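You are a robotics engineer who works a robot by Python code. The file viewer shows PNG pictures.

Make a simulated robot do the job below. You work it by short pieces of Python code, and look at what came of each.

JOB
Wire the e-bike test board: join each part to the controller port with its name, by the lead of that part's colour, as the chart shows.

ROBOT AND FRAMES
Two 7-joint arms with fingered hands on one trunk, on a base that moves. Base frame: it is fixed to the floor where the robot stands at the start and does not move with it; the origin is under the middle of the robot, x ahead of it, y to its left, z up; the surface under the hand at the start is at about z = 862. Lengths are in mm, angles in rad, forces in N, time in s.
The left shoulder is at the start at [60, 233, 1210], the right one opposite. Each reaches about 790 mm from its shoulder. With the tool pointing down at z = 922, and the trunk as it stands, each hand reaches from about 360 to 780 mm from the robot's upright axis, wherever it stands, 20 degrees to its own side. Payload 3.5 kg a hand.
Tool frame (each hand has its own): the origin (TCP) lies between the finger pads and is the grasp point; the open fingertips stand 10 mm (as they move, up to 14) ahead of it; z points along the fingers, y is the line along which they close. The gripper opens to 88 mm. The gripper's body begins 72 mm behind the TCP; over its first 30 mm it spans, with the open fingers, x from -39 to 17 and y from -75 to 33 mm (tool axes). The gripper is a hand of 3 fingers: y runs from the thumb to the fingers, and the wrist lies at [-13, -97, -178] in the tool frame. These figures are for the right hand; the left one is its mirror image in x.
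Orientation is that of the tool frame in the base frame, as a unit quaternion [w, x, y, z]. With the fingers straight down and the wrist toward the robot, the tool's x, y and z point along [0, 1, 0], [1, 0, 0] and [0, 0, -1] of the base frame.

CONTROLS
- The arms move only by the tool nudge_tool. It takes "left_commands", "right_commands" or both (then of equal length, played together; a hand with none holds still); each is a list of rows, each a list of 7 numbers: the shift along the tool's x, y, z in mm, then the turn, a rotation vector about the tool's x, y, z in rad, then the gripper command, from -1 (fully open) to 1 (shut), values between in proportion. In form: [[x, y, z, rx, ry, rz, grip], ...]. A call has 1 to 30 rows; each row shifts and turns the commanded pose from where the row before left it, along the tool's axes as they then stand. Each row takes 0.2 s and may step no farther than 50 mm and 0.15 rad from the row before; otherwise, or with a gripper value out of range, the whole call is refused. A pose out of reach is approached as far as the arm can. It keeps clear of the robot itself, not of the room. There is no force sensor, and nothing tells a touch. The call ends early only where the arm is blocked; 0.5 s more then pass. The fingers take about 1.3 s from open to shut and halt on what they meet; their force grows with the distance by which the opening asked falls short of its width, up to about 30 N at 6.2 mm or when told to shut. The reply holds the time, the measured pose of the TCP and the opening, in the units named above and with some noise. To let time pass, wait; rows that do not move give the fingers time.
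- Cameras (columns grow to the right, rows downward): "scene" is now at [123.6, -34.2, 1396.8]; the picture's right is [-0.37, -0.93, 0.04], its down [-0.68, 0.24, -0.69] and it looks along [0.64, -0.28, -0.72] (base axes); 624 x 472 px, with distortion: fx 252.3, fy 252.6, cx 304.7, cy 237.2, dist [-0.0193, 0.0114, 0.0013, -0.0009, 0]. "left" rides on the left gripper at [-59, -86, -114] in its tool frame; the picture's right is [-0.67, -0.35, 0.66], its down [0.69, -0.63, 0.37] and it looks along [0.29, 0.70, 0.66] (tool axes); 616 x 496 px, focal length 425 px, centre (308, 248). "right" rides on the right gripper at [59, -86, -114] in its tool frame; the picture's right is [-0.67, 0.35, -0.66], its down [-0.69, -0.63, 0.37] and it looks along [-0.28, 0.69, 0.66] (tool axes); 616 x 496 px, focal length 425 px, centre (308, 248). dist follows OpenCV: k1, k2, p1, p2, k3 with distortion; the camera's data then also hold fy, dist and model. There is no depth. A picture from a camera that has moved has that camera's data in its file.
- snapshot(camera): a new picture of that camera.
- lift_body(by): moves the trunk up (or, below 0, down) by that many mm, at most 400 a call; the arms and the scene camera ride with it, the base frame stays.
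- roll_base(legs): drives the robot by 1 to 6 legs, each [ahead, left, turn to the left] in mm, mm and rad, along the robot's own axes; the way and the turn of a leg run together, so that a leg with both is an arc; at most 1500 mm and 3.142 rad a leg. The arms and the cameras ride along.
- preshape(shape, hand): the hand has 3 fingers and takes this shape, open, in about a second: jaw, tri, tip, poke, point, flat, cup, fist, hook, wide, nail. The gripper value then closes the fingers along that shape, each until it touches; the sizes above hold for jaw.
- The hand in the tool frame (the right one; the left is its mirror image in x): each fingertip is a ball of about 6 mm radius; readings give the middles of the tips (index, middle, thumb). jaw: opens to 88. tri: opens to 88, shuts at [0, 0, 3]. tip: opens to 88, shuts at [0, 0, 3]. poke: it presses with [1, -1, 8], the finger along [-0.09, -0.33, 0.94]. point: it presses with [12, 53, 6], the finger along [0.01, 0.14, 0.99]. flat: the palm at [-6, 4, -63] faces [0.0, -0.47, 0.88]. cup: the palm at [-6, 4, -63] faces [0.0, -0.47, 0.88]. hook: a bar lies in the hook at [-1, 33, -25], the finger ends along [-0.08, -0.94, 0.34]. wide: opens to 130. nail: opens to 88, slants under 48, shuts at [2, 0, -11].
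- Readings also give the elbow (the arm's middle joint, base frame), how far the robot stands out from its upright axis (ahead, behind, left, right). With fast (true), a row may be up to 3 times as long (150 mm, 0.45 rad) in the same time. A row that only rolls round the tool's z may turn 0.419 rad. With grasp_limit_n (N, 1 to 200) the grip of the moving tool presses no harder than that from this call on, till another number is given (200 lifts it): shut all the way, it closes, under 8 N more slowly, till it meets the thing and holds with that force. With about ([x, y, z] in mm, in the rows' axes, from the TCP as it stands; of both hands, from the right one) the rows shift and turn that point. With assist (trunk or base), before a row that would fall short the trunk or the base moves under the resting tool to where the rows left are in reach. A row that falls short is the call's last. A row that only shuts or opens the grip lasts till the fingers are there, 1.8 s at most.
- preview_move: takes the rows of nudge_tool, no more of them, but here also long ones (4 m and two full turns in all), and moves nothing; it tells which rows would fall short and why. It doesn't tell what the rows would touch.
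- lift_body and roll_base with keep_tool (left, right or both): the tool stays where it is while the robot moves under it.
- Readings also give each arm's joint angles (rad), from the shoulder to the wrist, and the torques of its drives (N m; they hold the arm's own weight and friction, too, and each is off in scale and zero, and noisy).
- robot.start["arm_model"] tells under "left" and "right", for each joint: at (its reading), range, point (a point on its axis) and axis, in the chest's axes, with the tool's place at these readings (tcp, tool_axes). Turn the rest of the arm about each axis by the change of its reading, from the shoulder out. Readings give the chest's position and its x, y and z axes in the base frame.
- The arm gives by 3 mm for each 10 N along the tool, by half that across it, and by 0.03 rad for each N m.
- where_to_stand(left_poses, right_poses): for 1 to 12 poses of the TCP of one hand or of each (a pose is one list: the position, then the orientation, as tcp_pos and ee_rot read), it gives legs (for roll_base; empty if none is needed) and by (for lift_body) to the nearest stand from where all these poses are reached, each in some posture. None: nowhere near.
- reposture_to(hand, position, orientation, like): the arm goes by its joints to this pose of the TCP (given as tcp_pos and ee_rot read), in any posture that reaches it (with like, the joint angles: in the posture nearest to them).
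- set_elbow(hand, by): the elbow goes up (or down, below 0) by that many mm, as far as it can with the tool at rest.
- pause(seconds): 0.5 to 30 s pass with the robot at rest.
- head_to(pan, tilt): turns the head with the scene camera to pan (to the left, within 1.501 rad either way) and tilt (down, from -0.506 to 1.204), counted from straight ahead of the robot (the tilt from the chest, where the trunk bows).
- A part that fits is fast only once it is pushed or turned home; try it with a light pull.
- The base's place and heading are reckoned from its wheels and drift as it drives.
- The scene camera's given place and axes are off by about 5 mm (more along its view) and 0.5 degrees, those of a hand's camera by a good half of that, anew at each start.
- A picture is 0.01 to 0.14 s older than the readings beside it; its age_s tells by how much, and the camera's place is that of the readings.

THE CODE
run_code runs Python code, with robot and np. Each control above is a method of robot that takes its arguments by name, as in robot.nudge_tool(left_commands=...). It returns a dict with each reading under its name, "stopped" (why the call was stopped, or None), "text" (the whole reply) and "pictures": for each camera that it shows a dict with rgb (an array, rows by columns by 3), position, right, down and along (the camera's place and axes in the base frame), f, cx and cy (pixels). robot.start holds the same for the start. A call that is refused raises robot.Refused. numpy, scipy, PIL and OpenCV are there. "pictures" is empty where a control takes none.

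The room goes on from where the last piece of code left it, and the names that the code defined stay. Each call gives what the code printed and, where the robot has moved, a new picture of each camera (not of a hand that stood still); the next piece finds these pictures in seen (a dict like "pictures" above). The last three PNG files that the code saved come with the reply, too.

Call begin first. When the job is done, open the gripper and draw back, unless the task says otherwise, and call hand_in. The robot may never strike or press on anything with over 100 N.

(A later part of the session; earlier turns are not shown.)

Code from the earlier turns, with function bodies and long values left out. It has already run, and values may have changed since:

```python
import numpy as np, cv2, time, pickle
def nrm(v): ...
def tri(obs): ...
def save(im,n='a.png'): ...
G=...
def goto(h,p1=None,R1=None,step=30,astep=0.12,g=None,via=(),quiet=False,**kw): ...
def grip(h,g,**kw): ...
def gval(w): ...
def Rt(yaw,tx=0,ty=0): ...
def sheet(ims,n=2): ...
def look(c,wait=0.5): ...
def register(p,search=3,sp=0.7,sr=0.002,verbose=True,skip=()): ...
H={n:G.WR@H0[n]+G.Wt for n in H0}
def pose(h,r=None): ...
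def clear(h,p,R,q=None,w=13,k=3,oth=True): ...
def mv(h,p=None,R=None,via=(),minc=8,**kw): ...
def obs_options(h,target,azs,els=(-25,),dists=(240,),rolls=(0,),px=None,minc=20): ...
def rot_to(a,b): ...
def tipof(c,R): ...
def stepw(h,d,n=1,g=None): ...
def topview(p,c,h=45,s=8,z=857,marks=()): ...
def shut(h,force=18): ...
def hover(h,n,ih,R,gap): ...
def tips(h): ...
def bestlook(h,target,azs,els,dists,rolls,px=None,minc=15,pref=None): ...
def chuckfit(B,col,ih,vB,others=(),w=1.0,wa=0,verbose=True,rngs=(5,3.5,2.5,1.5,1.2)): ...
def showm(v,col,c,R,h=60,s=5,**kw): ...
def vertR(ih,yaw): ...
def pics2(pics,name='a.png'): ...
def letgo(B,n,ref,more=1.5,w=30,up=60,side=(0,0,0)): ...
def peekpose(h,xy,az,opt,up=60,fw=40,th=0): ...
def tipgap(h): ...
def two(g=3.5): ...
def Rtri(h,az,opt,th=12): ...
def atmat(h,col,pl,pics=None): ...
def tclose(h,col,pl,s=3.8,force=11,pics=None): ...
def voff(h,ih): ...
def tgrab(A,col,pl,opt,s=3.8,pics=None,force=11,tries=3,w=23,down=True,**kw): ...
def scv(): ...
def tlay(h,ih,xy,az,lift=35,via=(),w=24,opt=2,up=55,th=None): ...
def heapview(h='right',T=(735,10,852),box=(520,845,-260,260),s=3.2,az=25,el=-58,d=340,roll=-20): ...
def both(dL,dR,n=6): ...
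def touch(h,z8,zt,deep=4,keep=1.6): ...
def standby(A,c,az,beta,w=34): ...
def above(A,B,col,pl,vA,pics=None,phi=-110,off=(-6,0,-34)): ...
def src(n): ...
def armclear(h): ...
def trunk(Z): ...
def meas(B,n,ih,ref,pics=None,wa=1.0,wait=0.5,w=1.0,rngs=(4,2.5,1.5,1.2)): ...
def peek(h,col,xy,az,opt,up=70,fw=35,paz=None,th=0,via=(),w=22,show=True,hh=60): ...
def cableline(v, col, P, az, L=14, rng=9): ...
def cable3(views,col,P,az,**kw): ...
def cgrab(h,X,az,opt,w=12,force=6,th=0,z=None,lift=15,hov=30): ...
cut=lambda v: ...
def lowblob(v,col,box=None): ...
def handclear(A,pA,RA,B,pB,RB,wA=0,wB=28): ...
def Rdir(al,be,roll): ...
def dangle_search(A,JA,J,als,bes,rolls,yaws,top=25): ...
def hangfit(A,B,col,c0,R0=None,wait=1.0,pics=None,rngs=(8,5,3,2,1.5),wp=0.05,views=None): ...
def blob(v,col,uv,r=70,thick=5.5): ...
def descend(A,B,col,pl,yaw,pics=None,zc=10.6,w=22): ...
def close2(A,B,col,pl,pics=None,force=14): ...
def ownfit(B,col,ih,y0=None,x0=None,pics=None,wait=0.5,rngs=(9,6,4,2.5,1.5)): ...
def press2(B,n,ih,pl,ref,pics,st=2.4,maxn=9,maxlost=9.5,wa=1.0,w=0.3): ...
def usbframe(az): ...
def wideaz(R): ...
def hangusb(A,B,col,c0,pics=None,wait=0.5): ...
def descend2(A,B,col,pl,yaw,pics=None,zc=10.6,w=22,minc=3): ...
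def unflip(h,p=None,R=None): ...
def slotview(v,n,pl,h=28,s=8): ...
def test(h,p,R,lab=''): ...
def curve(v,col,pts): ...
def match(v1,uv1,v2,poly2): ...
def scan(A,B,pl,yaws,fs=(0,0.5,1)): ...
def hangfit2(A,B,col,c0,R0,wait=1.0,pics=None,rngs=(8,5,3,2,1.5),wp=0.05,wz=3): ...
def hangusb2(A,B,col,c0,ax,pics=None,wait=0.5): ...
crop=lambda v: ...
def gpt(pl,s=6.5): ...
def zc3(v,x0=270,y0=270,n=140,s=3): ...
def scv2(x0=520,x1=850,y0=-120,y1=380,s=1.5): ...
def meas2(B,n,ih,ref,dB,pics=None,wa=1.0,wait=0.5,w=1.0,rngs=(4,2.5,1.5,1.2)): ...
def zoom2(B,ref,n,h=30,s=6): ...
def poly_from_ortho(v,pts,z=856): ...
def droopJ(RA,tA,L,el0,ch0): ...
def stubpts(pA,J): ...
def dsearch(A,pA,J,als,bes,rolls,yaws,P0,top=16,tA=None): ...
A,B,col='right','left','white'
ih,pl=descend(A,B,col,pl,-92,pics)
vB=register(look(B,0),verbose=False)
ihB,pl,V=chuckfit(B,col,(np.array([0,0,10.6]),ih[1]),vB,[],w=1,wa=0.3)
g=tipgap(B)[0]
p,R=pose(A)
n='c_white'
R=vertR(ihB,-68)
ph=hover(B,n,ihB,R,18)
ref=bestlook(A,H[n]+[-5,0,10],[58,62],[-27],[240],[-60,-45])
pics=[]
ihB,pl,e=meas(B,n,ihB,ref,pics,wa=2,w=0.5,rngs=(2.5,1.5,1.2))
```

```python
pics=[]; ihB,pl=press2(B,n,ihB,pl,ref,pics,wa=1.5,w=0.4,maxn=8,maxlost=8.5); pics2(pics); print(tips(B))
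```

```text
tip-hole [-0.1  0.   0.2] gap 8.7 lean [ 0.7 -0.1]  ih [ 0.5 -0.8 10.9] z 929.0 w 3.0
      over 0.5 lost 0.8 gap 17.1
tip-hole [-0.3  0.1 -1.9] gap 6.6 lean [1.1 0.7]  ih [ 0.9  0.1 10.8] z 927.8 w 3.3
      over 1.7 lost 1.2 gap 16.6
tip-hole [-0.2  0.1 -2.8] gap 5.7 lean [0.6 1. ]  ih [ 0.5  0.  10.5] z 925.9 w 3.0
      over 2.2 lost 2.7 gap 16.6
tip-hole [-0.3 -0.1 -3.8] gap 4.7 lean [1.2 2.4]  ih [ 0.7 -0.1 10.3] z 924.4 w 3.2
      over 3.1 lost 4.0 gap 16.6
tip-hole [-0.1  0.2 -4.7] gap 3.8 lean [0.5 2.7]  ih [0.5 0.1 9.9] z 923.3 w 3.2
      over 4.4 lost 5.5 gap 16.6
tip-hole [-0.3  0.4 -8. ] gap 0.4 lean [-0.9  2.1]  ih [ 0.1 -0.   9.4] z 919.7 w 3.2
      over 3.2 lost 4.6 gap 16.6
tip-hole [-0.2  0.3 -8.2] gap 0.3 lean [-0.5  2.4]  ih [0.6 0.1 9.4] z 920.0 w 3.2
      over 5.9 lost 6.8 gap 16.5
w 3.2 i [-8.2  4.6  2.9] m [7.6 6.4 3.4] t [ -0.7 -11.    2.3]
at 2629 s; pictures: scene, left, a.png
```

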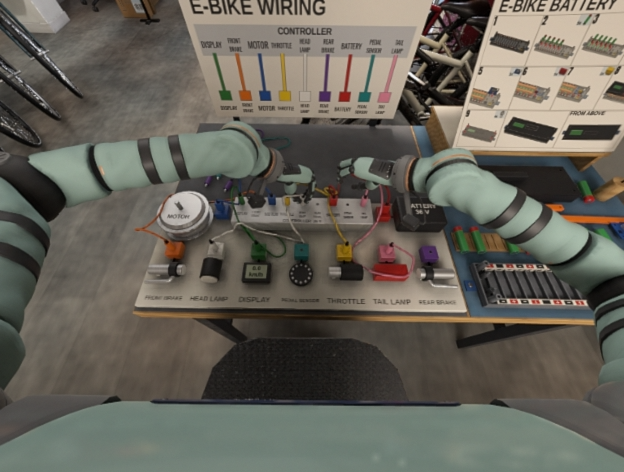

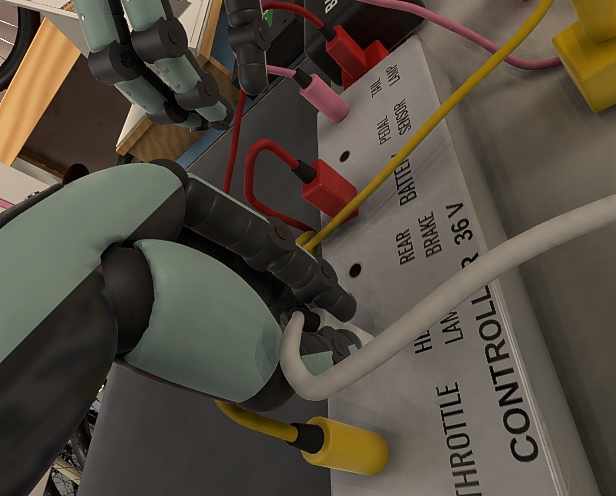

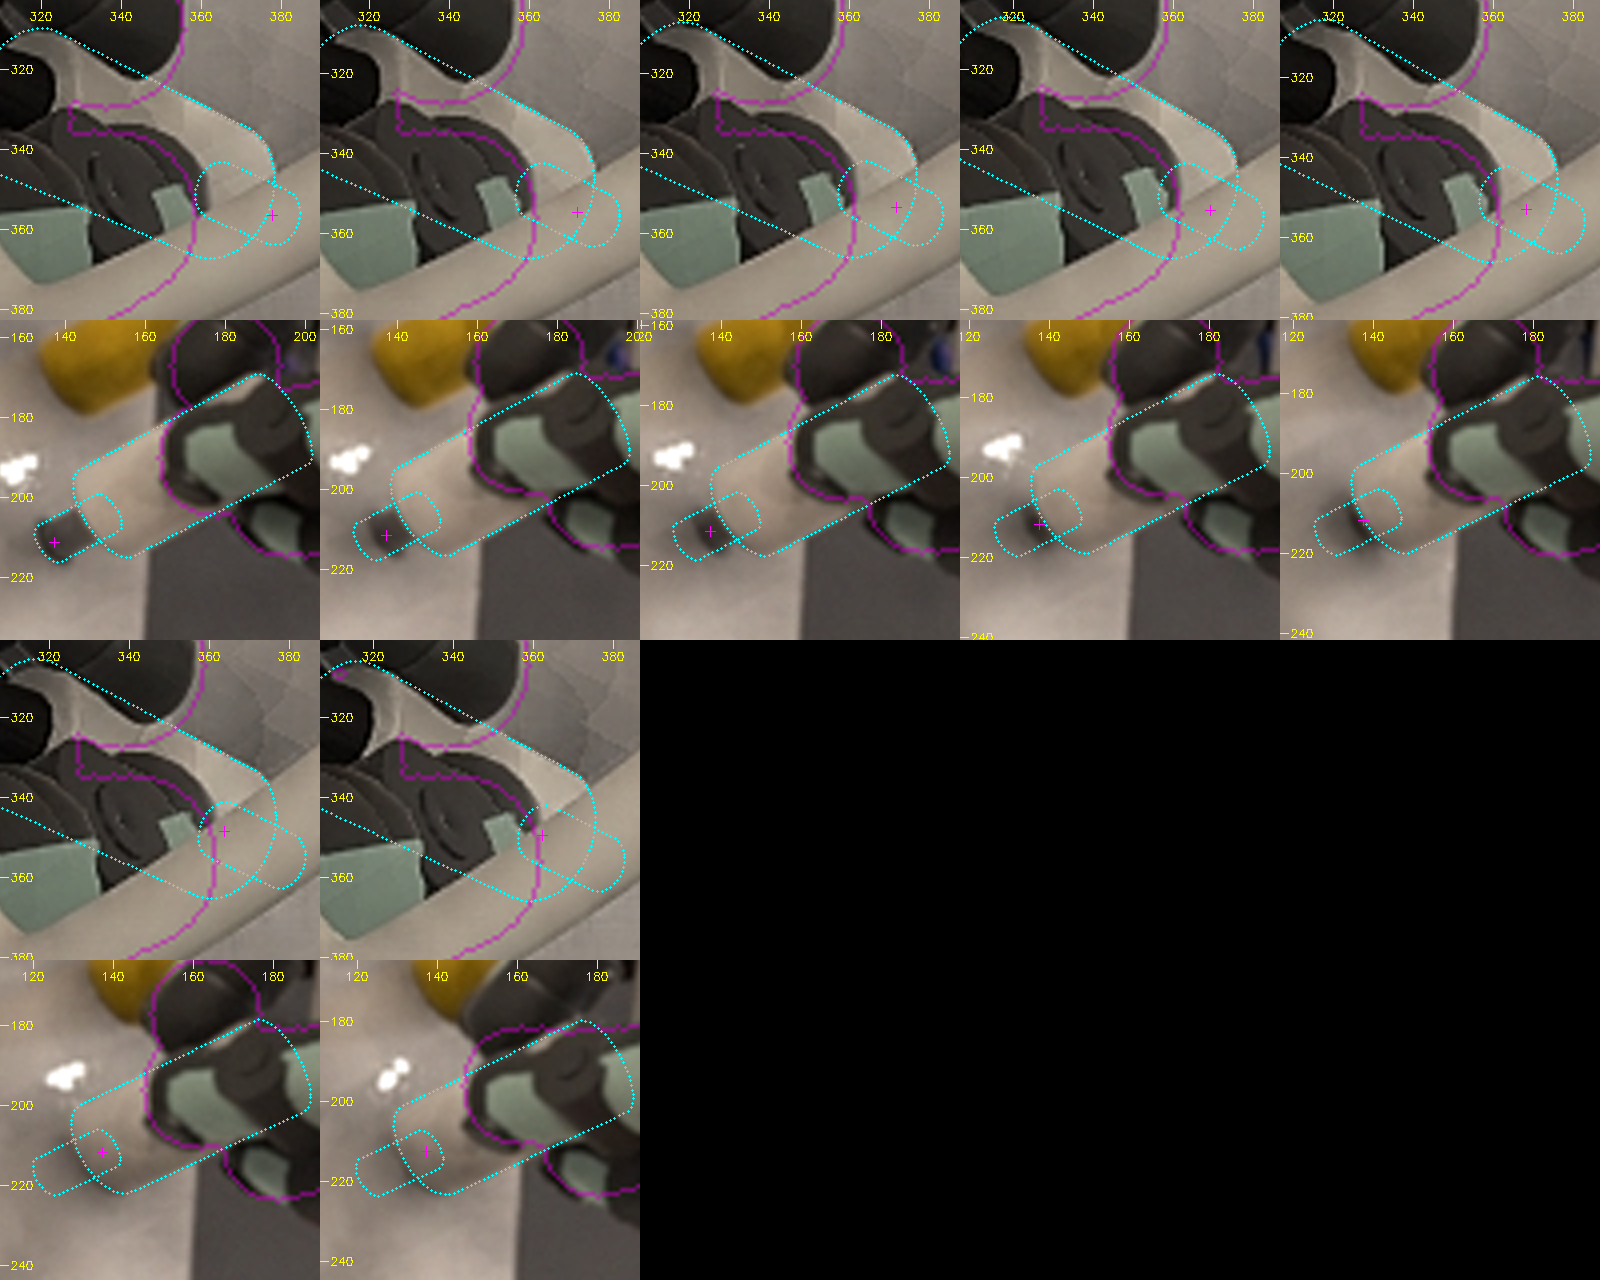

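```python
ims=letgo(B,n,ref,more=0.3,w=19,side=(8,0,0),up=90); save(sheet(ims),'a.png')
```

```text
white c [480.06  -0.05 910.33] axis [-0.004, 0.0, -1.0] az 178.5 n [(67, 131), (81, 105)] mad 0.25 
c_white seat gap 0.08
at 2635 s; pictures: scene, left, a.png
```

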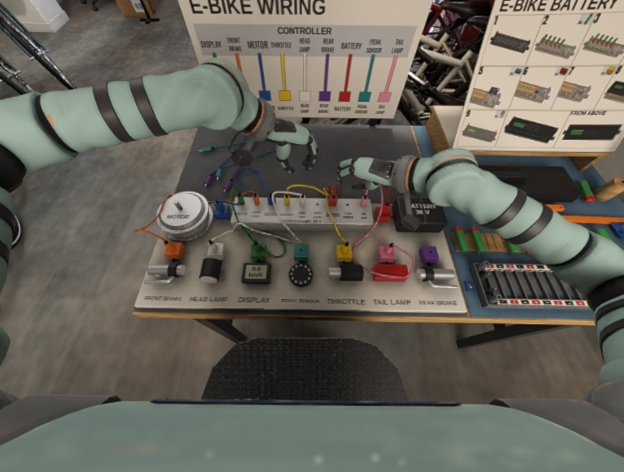

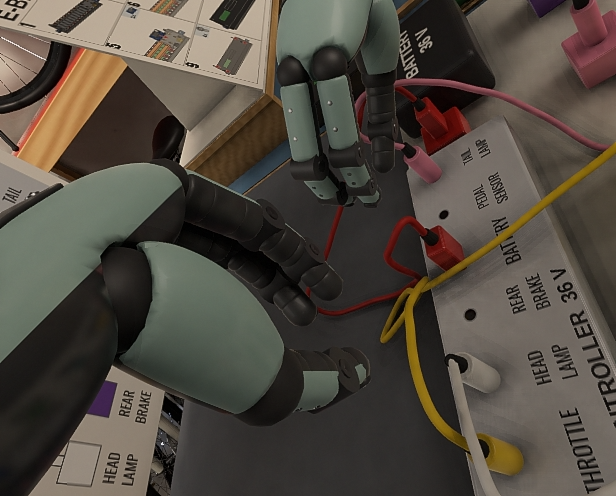

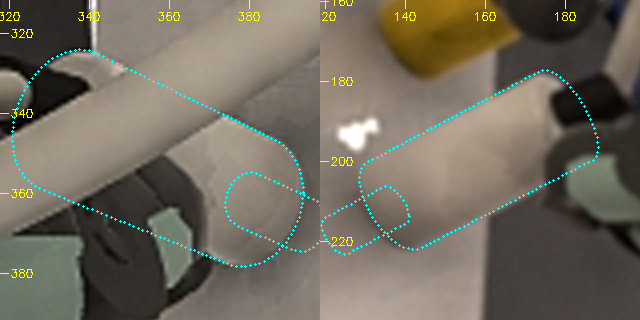

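```python
p,R=pose('right'); goto('right',p+[0,-20,70],R,step=12,quiet=True); mv('right',[540,-150,1080],Rt(60),quiet=True)
A,B,col='left','right','teal'
mv(A,[600,170,1030],Rt(0),quiet=True); trunk(1145); grip(A,gval(13))
p,R=peekpose(A,(660,190),75,2,up=75,fw=30); mv(A,p,R,quiet=True); v1=register(look(A),verbose=False)
p,R=peekpose(A,(660,190),112,2,up=50,fw=28); mv(A,p,R,quiet=True); v2=register(look(A),verbose=False)
save(sheet([topview(x,[655,195],65,6,856,[]) for x in (v1,v2)],2),'a.png'); print(v1['position'],v2['position'])
```

```text
trunk [  14.  -11. 1145.] (229.3, 'arm13', 'rel_c_green') (165.7, 'arm13', 'stand')
[ 573.75  182.67 1043.46] [ 597.85  132.86 1019.48]
at 2649 s; pictures: scene, right, left, a.png
```

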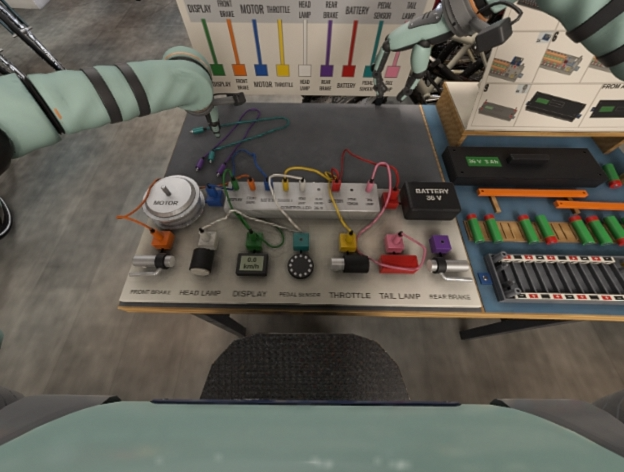

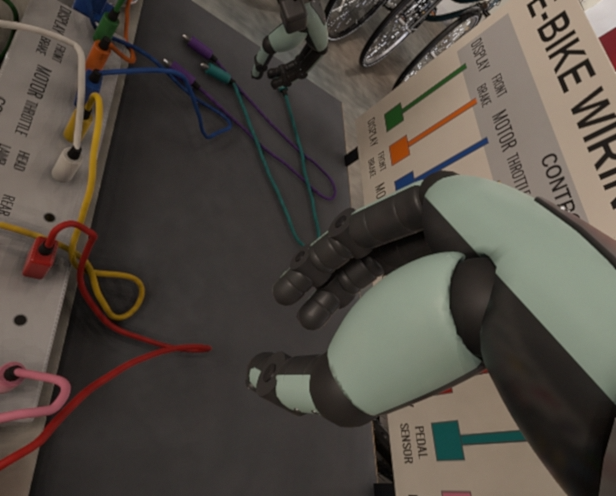

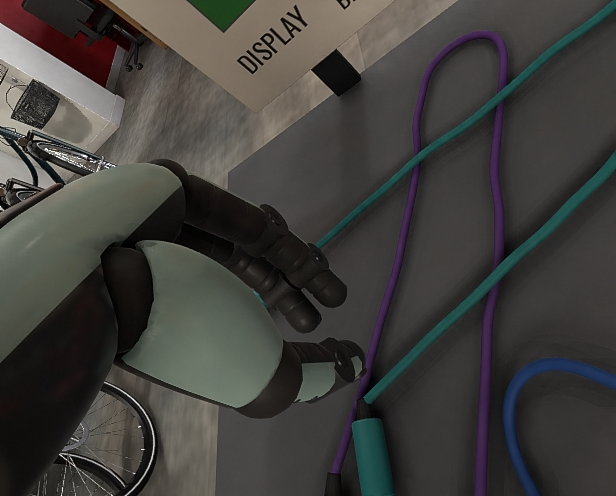

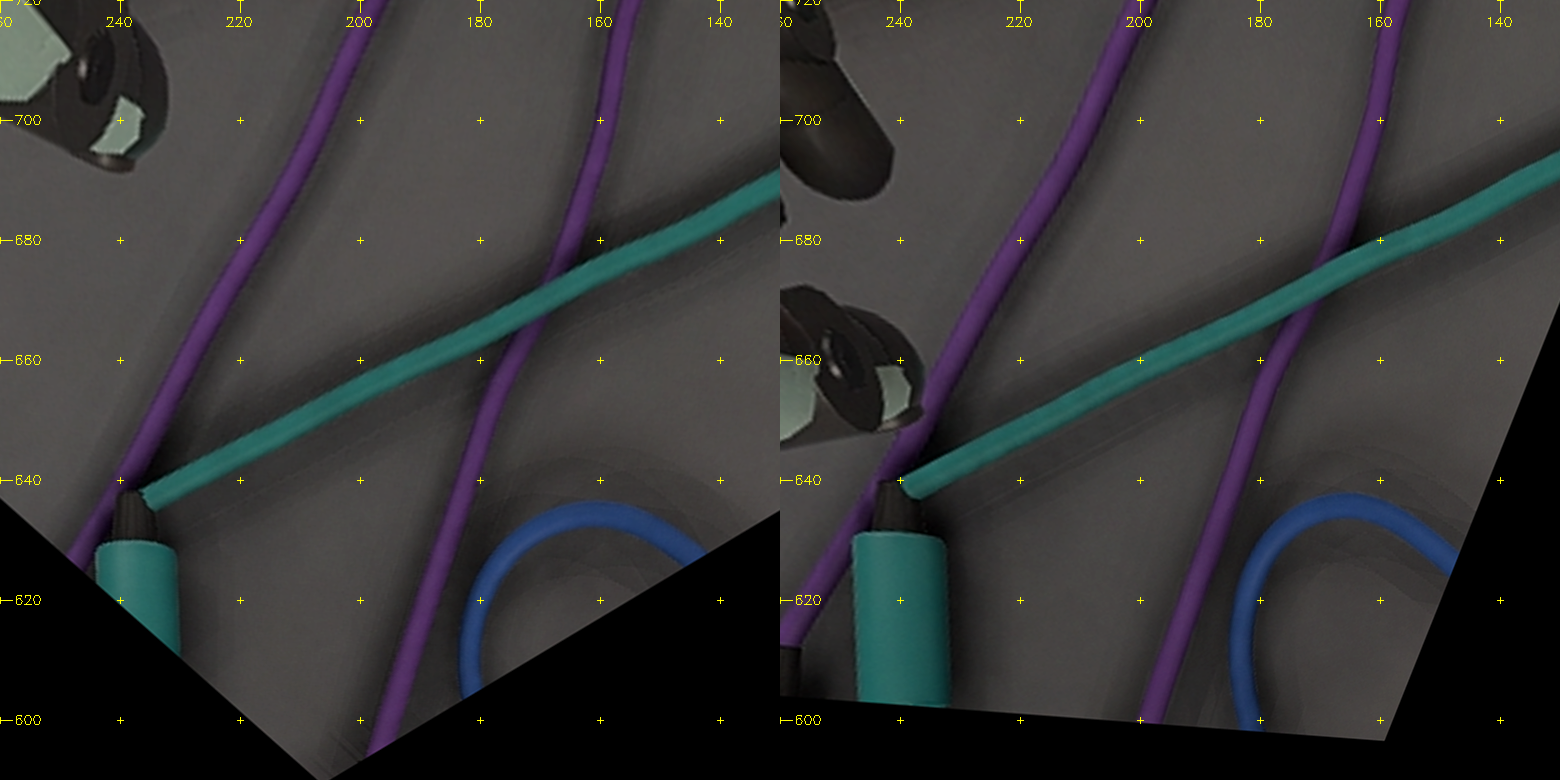

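```python
cgrab(A,[661.2,192.6,857.5],115,2,w=12,force=5,th=0,lift=18)
```

```text
touch at 860.3 over 3.7 now 860.6
   down err [-1.74 -0.71  0.  ] [ 1.46  0.77 -1.45  1.28  1.23 -1.35  1.87]
width 0.2 [[-7.5, 0.6, 3.3], [8.1, 3.5, 3.7], [0.7, -7.6, 3.2]]
w 0.2 i [-7.5  0.6  3.3] m [8.1 3.5 3.7] t [ 0.7 -7.6  3.2]
at 2659 s; pictures: scene, left, b.png
```

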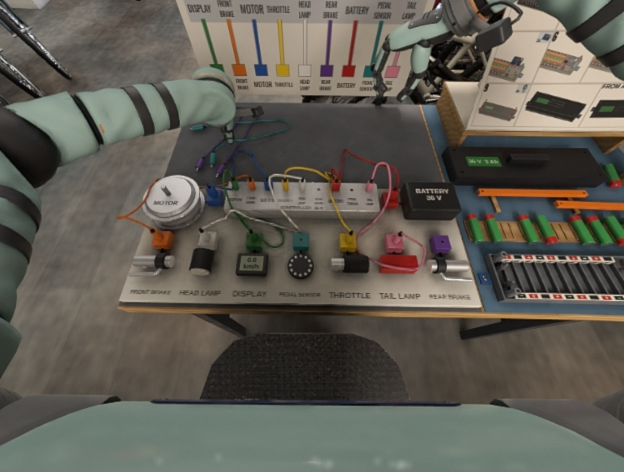

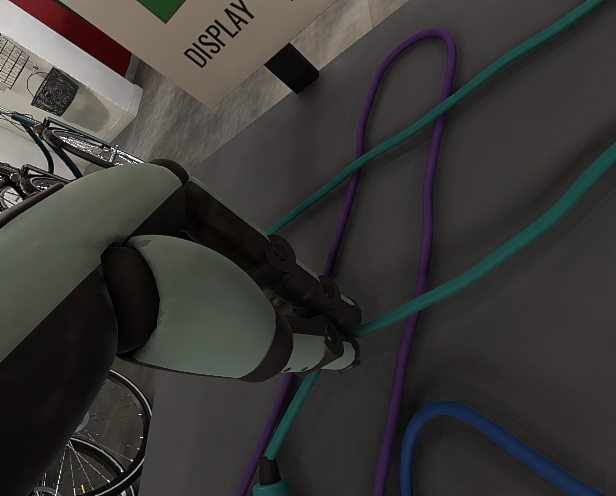

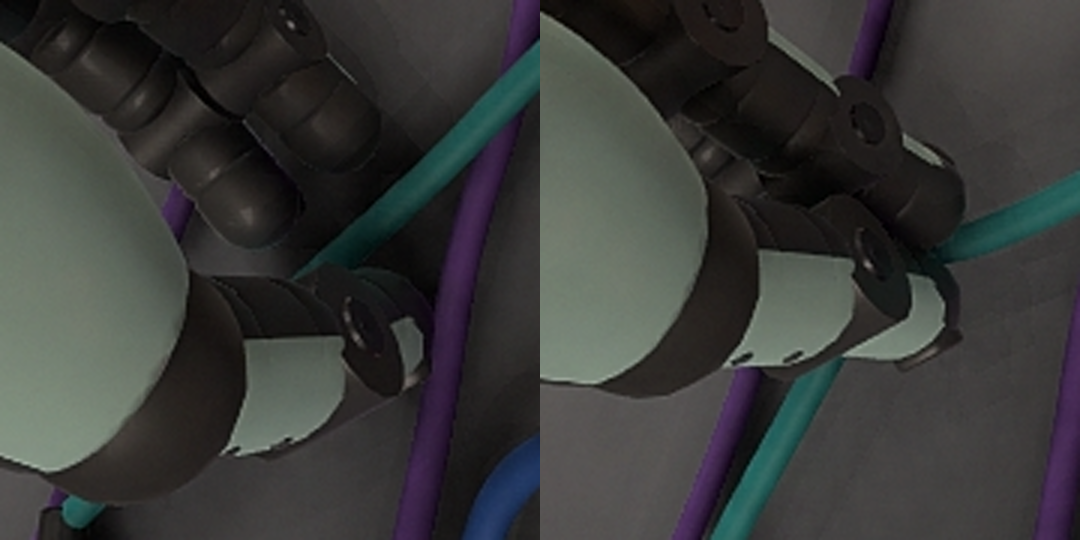

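```python
p,R=pose(A); goto(A,p+[-5,-5,90],R,step=10,quiet=True); mv(A,[600,110,1020],Rt(-20),step=12,astep=0.08,quiet=True); trunk(1180)
grip(B,gval(30)); mv(B,[590,-100,1035],Rt(70),quiet=True)
mv(A,[530,10,1045],Rdir(-55,64,52),step=10,astep=0.05)
vB=register(look(B,1.5),verbose=False); vA=register(look(A,0),verbose=False); print(tips(A))
```

```text
trunk [   5.  -11. 1178.] (218.1, 'arm13', 'rel_c_green') (164.2, 'arm13', 'stand')
left at [ 530.93   10.49 1045.9 ] err [0.93 0.49 0.9 ] ang 0.006 w 0.2
   q [ 1.25  0.75 -0.85  1.48  2.31 -1.24 -0.89] clr (78.4, 'mdip', 'right_ipip')
w 0.2 i [-5.9 -2.2  1.6] m [8.1 3.5 3.7] t [ 0.8 -6.7  4.5]
at 2678 s; pictures: scene, right, left
```

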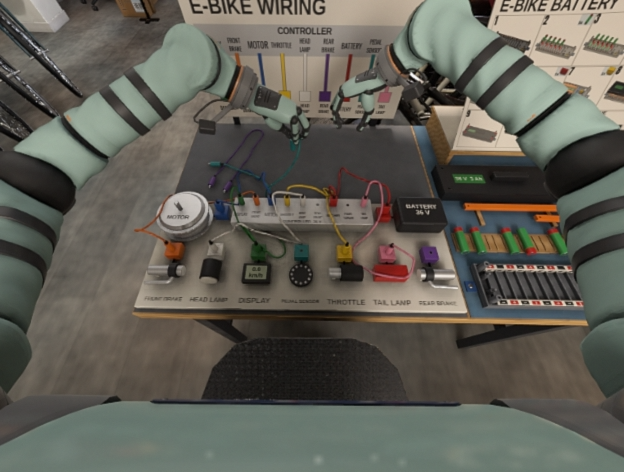

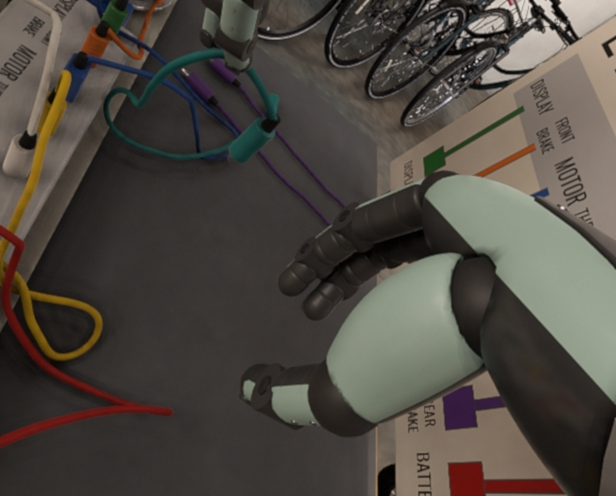

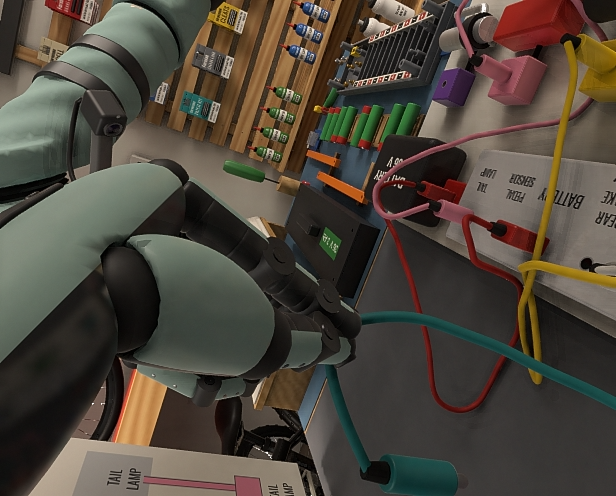

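```python
J,e=tri([(vB,np.array([275,122.])),(vA,np.array([365,470.]))]); print(J,e,pose(A)[0]); pics=[]
ih,pl=hangfit(A,B,col,J-[0,0,23],pics=pics); scan(A,B,pl,(115,105,95,85,75),fs=(0,)); save(sheet(pics),'a.png')
for y in (95,105,112): test(B,pl[0]+[0,0,11],Rt(y),y)
```

```text
[ 575.68   20.49 1014.12] [array([ 1.6, -0.1]), array([ 1.8, -1.6])] [ 530.82   10.58 1045.7 ]
   at [574.1  23.  994.1] [-0.01, -0.0, -1.0] in B [ 54.4 110.1  40. ] [0.0, -0.01, 1.0] sc [43, 57]
115 [(8, 'tmcp', 'imcp')]
105 [(11, 'tmcp', 'imcp')]
95 [(15, 'tmcp', 'imcp')]
85 [(11, 'mdip', 'thenar')]
75 [(7, 'mdip', 'thenar')]
95 right [ 574.   23. 1005.] (np.float64(0.33), array([ 1.45,  0.33, -0.8 ,  0.86,  2.12, -1.65, -0.46]), [(100.9, 'itip', 'rel_c_yellow')])
105 right [ 574.   23. 1005.] (np.float64(0.95), array([ 1.5 ,  0.24, -0.73,  0.65,  2.19, -1.82, -0.64]), [(99.4, 'itip', 'rel_c_yellow')])
112 right [ 574.   23. 1005.] (np.float64(2.41), array([ 1.58,  0.15, -0.67,  0.41,  2.22, -1.94, -0.8 ]), [(98.6, 'itip', 'rel_c_yellow')])
at 2679 s; pictures: scene, a.png
```

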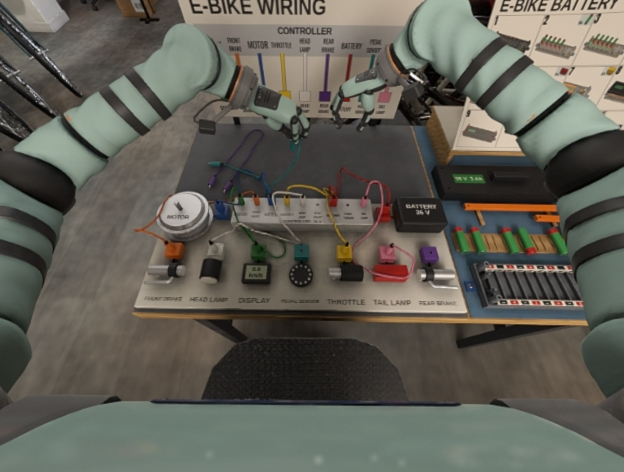

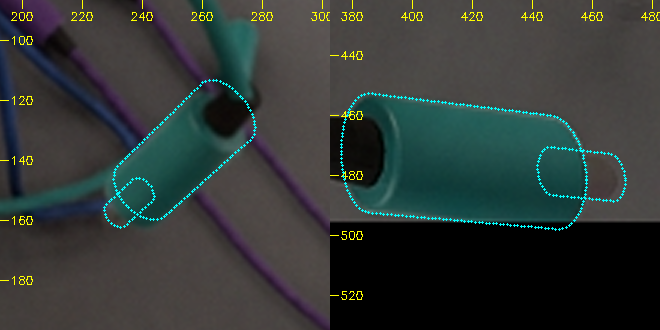

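```python
print(A,B,col,pl[0],tips(A)); pics=[]
mv(B,pl[0]+[28,-20,45],Rt(94),quiet=True,minc=5); ih,pl=descend(A,B,col,pl,94,pics); pics2(pics)
```

```text
left right teal [574.08  23.02 994.07] w 0.2 i [-5.9 -2.2  1.6] m [8.1 3.5 3.7] t [ 0.8 -6.7  4.5]
hand clearance (np.float64(15.77771150792286), 'tmcp', 'imcp') stub dir in B [ 0.98 -0.2   0.  ]
   at [572.8  21.8 996.6] [-0.05, 0.0, -1.0] in B [-1.6  1.9 35.2] [0.05, 0.01, 1.0] sc [46, 31]
   at [572.9  21.5 997.7] [-0.02, -0.03, -1.0] in B [ 1.1 -1.4  9. ] [0.03, -0.03, 1.0] sc [50, 28]
   at [573.3  21.  996.8] [-0.02, -0.03, -1.0] in B [ 0.7  1.8 11.1] [0.03, -0.03, 1.0] sc [54, 28]
at 2688 s; pictures: scene, right, a.png
```

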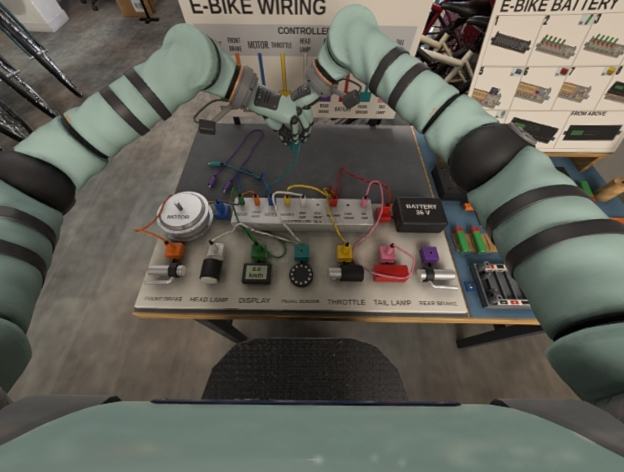

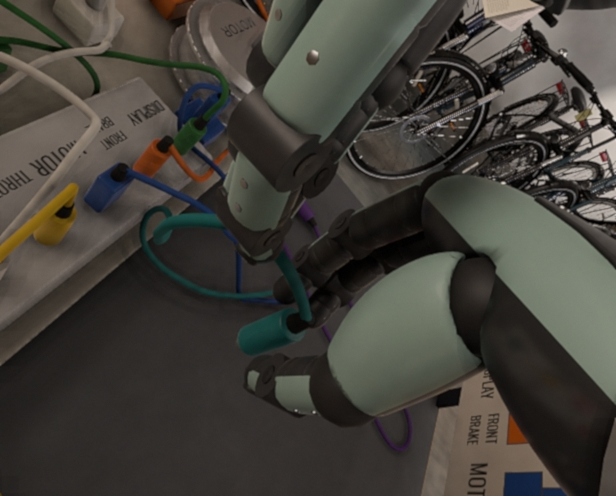

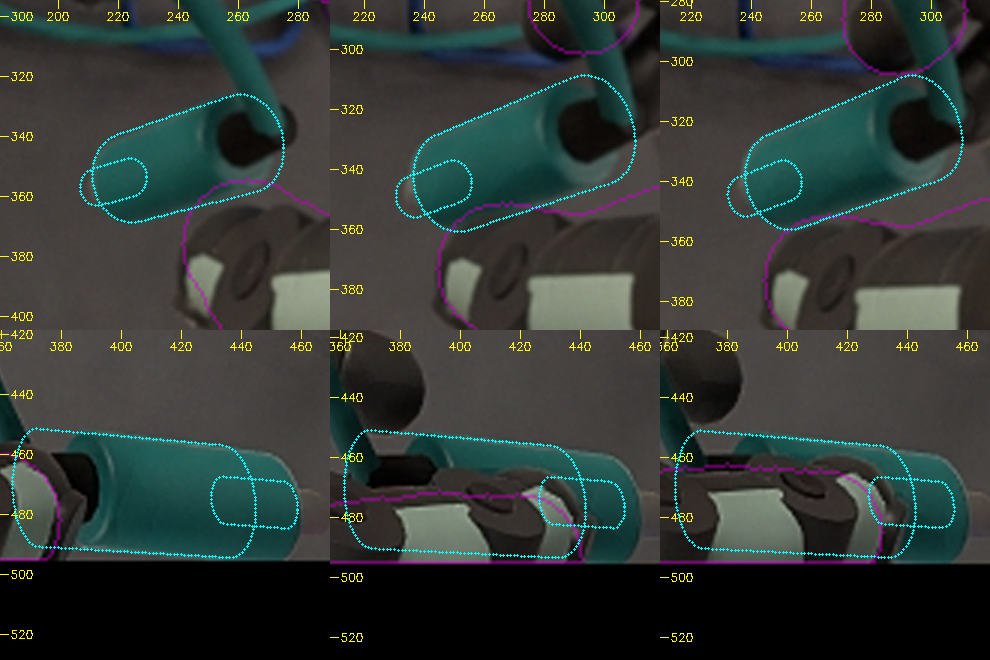

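```python
pics=[]; t,R=pose(B); c0=t+R@[-1.5,5,16]
ih,pl=hangfit(A,B,col,c0,pics=pics,wp=0.05,rngs=(8,5,3,2,1.5),wait=0.5); ih2,_=ownfit(B,col,(np.array([-1.5,5,16.]),ih[1]),pics=pics); save(sheet(pics,3),'a.png')
```

```text
at [575.   24.6 990.2] [-0.01, -0.01, -1.0] in B [-1.5  5.2 17.7] [0.01, -0.0, 1.0] sc [83, 2]
   own [-1.6  5.4 18.2] [0.01, 0.0, 1.0] sc 81
at 2689 s; pictures: scene, a.png
```

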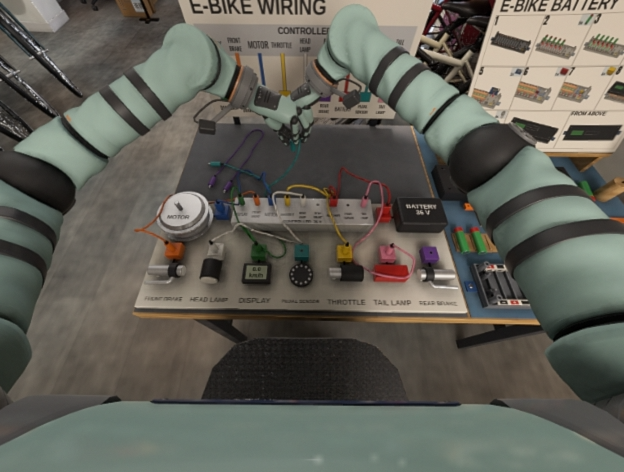

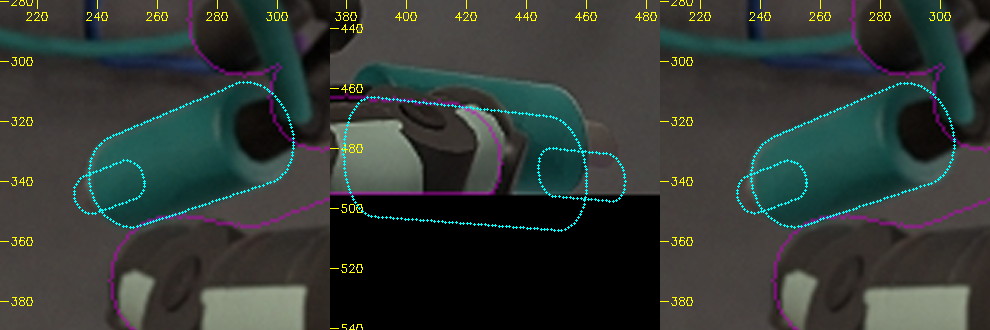

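```python
stepw(B,pose(B)[1]@[-0.6,3.0,5.3],2); pics=[]
ih,pl=ownfit(B,col,(np.array([-0.5,1.5,12.]),ih[1]),pics=pics); vA=look(A,0)
pics.append(cv2.resize(zc3(vA,345,376,120),(330,330))); save(sheet(pics,2),'a.png'); print(handclear(A,*pose(A),B,*pose(B),wB=22))
```

```text
own [-1.9  1.8 13. ] [0.02, -0.02, 1.0] sc 73
(np.float64(16.204061481208342), 'tmcp', 'imcp')
at 2690 s; pictures: scene, right, a.png
```

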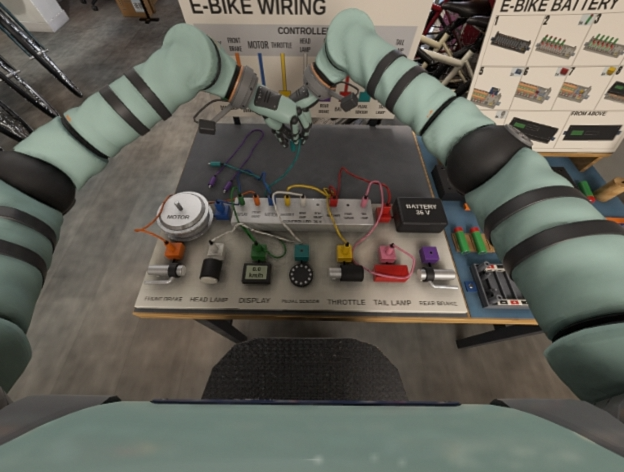

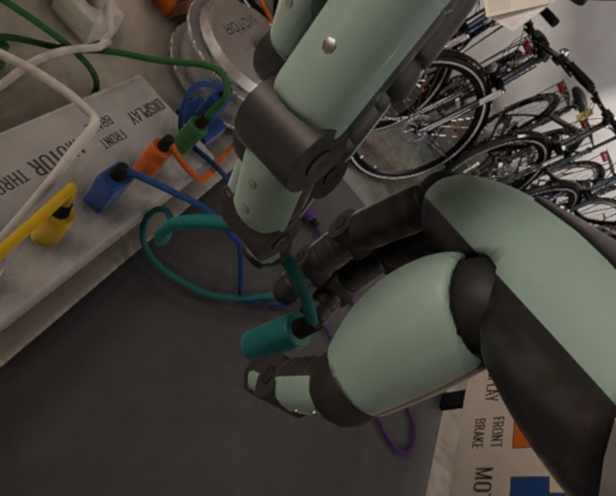

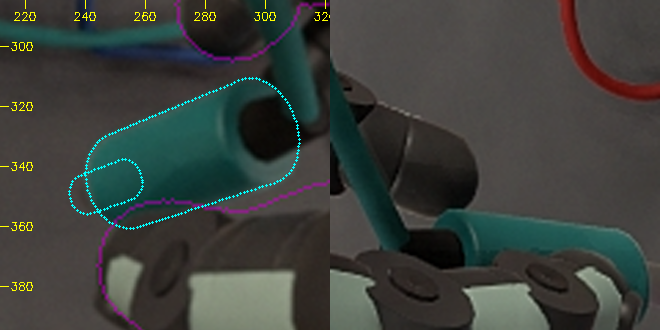

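```python
stepw(B,pose(B)[1]@[-1.3,0.5,1.9],1); shut(B,13); print(tips(B),tipgap(B))
vB=register(look(B,0),verbose=False); ihB,pl,V=chuckfit(B,col,(np.array([0,0,10.6]),ih[1]),vB,[],w=1,wa=0.3)
save(sheet([showm(V[0],col,*pl,h=55,s=4),cv2.resize(zc3(look(A,0),345,376,120),(440,440))]),'a.png')
```

```text
width 5.8 [[7.6, 6.5, 3.2], [-8.6, 8.4, 3.3], [-0.3, -8.9, 2.2]]
w 5.8 i [7.6 6.5 3.2] m [-8.6  8.4  3.3] t [-0.3 -8.9  2.2] (np.float64(16.35), np.float64(-0.7250000000000001))
teal c [574.12  24.4  992.91] axis [0.034, -0.049, -0.998] az -55.8 n [(37, 131)] mad 0.22 
   in B [-1.79  0.61  8.73] [-0.029, -0.049, 0.998] w 5.8
at 2693 s; pictures: scene, right, a.png
```

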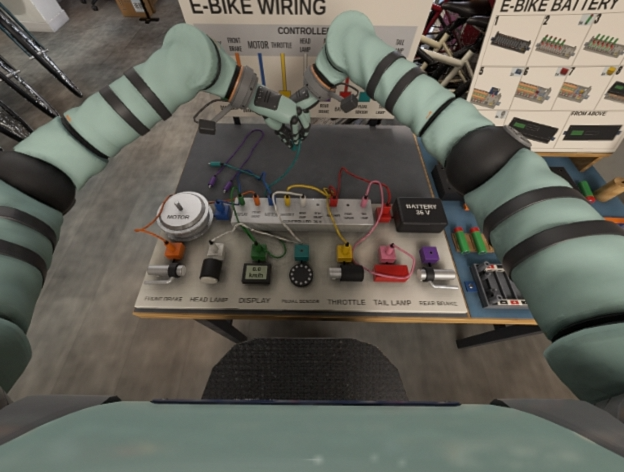

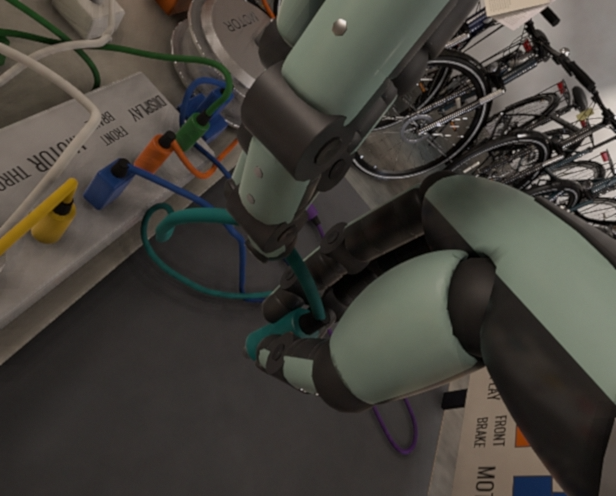

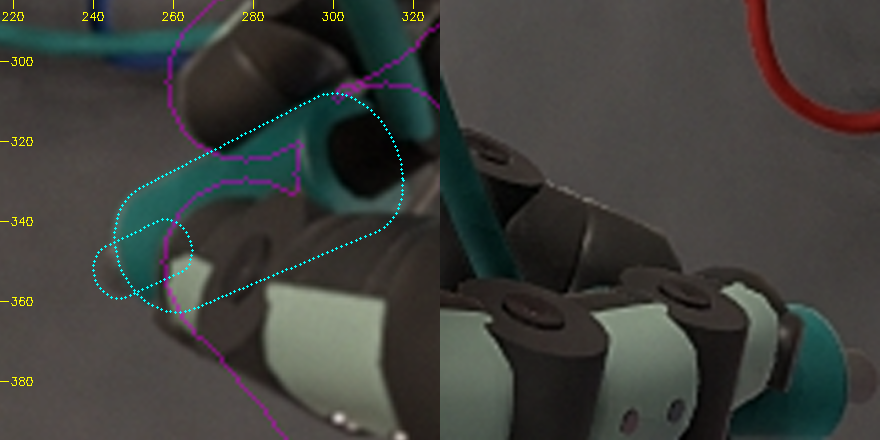

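```python
grip(A,gval(20)); p,R=pose(A); goto(A,p-R[:,2]*45+[-10,10,0],R,step=8,quiet=True); mv(A,[480,170,1120],Rt(-50),quiet=True)
ihB=(np.array([-1.2,0,9.0]),ihB[1]); n='c_teal'
for yaw in (0,15,30):
    R=vertR(ihB,yaw); test(B,hover(B,n,ihB,R,-9),R,yaw)
R=vertR(ihB,15); ph=hover(B,n,ihB,R,20)
mv(B,ph,R,via=[([580,-60,1010],Rt(50)),([500,-108,1005],R),(ph+[0,0,40],R)],minc=2,step=12,astep=0.09); print(tips(B),tipgap(B))
o=obs_options(A,H[n]+[0,0,8],[-45,-55,-65,-110,-120],[-28,-38],[240,280],[60,40],(470,200),15)
o.sort(key=lambda c:c[0])
for c in o[:30]: print(round(c[0],2),c[1:5],end='; ')
```

```text
0 right [ 480. -107.  919.] (np.float64(0.49), array([ 1.18,  0.87, -1.23,  2.08,  1.11, -1.71,  2.04]), [(13.5, 'itip', 'plug_c_red')])
15 right [ 479. -108.  919.] (np.float64(0.5), array([ 1.12,  0.93, -1.16,  2.08,  1.05, -1.45,  1.64]), [(10.3, 'itip', 'plug_c_red')])
30 right [ 479. -108.  919.] (np.float64(0.39), array([ 1.05,  0.97, -1.08,  2.04,  1.12, -1.22,  1.21]), [(6.5, 'idip', 'plug_c_red')])
right at [ 480.23 -105.27  947.7 ] err [ 0.92  2.24 -0.26] ang 0.009 w 4.7
   q [ 1.22  0.96 -1.18  2.1   1.15 -1.47  1.67] clr (19.4, 'itip', 'rel_c_red')
w 4.7 i [7.4 5.3 3.9] m [-8.6  8.4  3.3] t [-0.3 -7.8  1.6] (np.float64(14.649999999999999), np.float64(-0.4750000000000001))
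0.11 (-65, -38, 280, 60); 0.12 (-65, -38, 240, 60); 0.14 (-55, -38, 240, 60); 0.15 (-55, -38, 240, 40); 0.22 (-65, -38, 280, 40); 0.24 (-65, -38, 240, 40); 0.37 (-55, -28, 240, 60); 0.47 (-45, -38, 240, 60); 0.51 (-55, -38, 280, 60); 0.52 (-55, -38, 280, 40); 0.53 (-45, -38, 240, 40); 0.67 (-55, -28, 280, 40); 0.68 (-65, -28, 240, 60); 0.74 (-45, -28, 240, 60); 0.75 (-55, -28, 280, 60); 0.88 (-45, -38, 280, 60); 0.94 (-45, -38, 280, 40); 0.97 (-65, -28, 280, 60); 0.98 (-65, -28, 280, 40); 1.14 (-45, -28, 280, 40); 1.17 (-45, -28, 280, 60); 1.22 (-110, -38, 240, 60); 1.4 (-110, -38, 280, 60); 1.97 (-110, -28, 240, 60); 2.39 (-110, -28, 280, 60); 3.04 (-110, -38, 240, 40); 3.36 (-110, -38, 280, 40);
at 2705 s; pictures: scene, right, left
```

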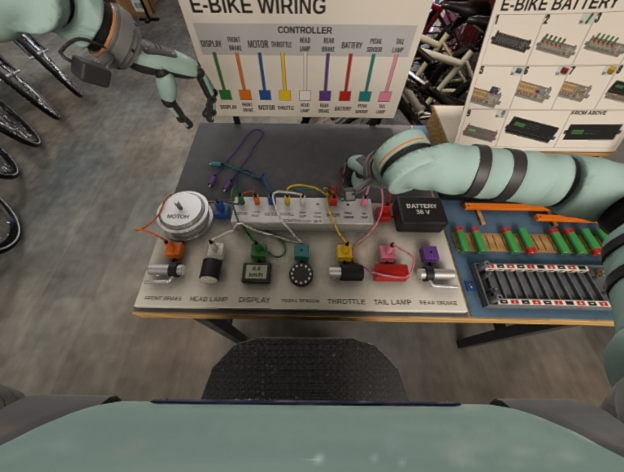

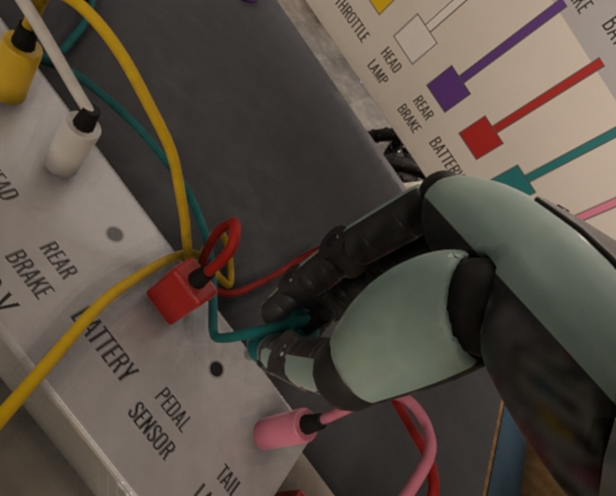

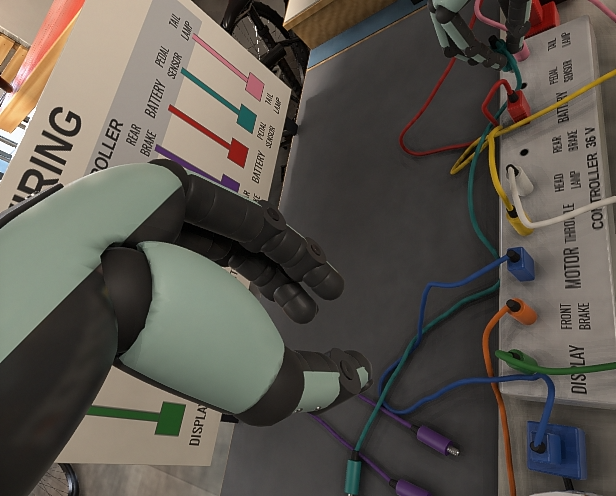

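```python
ref=bestlook(A,H[n]+[0,0,10],[-55],[-32],[240],[60,45]); pics=[]
ihB,pl,e=meas(B,n,ihB,ref,pics,wa=0.2,w=0.4,rngs=(6,4,2.5,1.5)); print(ihB[1][:,2],tips(B)); save(sheet([showm(x,col,*pl,h=50,s=6,extra=[H[n]]) for x in G.V]),'a.png')
```

```text
view (-55, -32, 240, 60) [ 1.14  0.87 -1.11  2.04  0.91 -0.8   0.61]
left reg 2 rms 0.05 d [-0.28 -0.36  0.85] [-0.27 -1.42 -0.49]
tip-hole [ 1.4 -3.7 22.4] gap 30.2 lean [ -3.8 -13.5]  ih [0.2 0.3 6.7] z 947.6 w 4.7
[-0.23 -0.17  0.96] w 4.7 i [7.4 5.3 3.9] m [-8.6  8.4  3.3] t [-0.3 -7.8  1.6]
at 2708 s; pictures: scene, left, a.png
```

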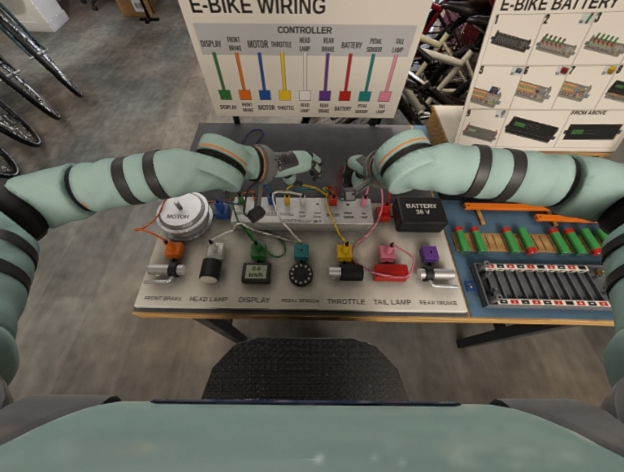

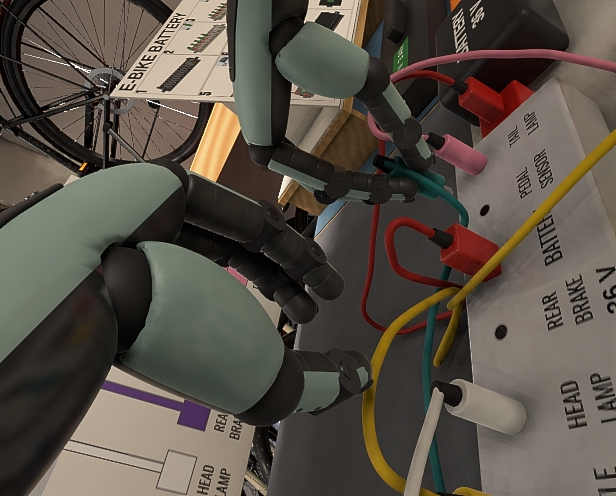

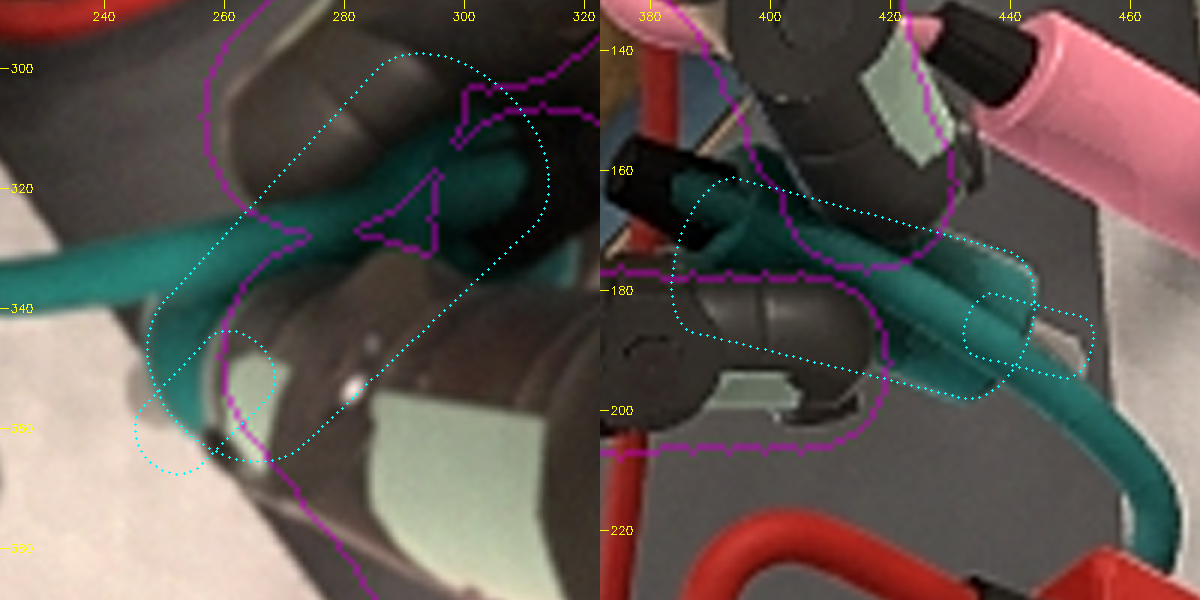

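```python
ih0=(np.array([-1.2,0,8.8]),rot_to(np.array([0,0,1.]),nrm(np.array([-0.06,-0.07,1]))))
t,R=pose(B); tip=tipof(t+R@ih0[0],R@ih0[1]); print(tip-H[n])
stepw(B,np.r_[-(tip-H[n])[:2]*0.8,9-(tip-H[n])[2]],4); pics=[]
ihB,pl,e=meas(B,n,ih0,ref,pics,wa=4,w=0.6,rngs=(2.5,1.5,1.2)); print(ihB[1][:,2],tips(B)); save(sheet(zoom2(B,ref,n,h=40,s=8)),'b.png'); pics2(pics)
```

```text
[ 1.52 -0.28 19.87]
tip-hole [ 1.2 -2.  12. ] gap 20.5 lean [-0.9 -2.6]  ih [-1.9  0.4  7.9] z 938.3 w 4.7
[-0.06 -0.07  1.  ] w 4.7 i [7.4 5.3 3.9] m [-8.6  8.4  3.3] t [-0.3 -7.8  1.6]
at 2710 s; pictures: scene, right, b.png, a.png
```

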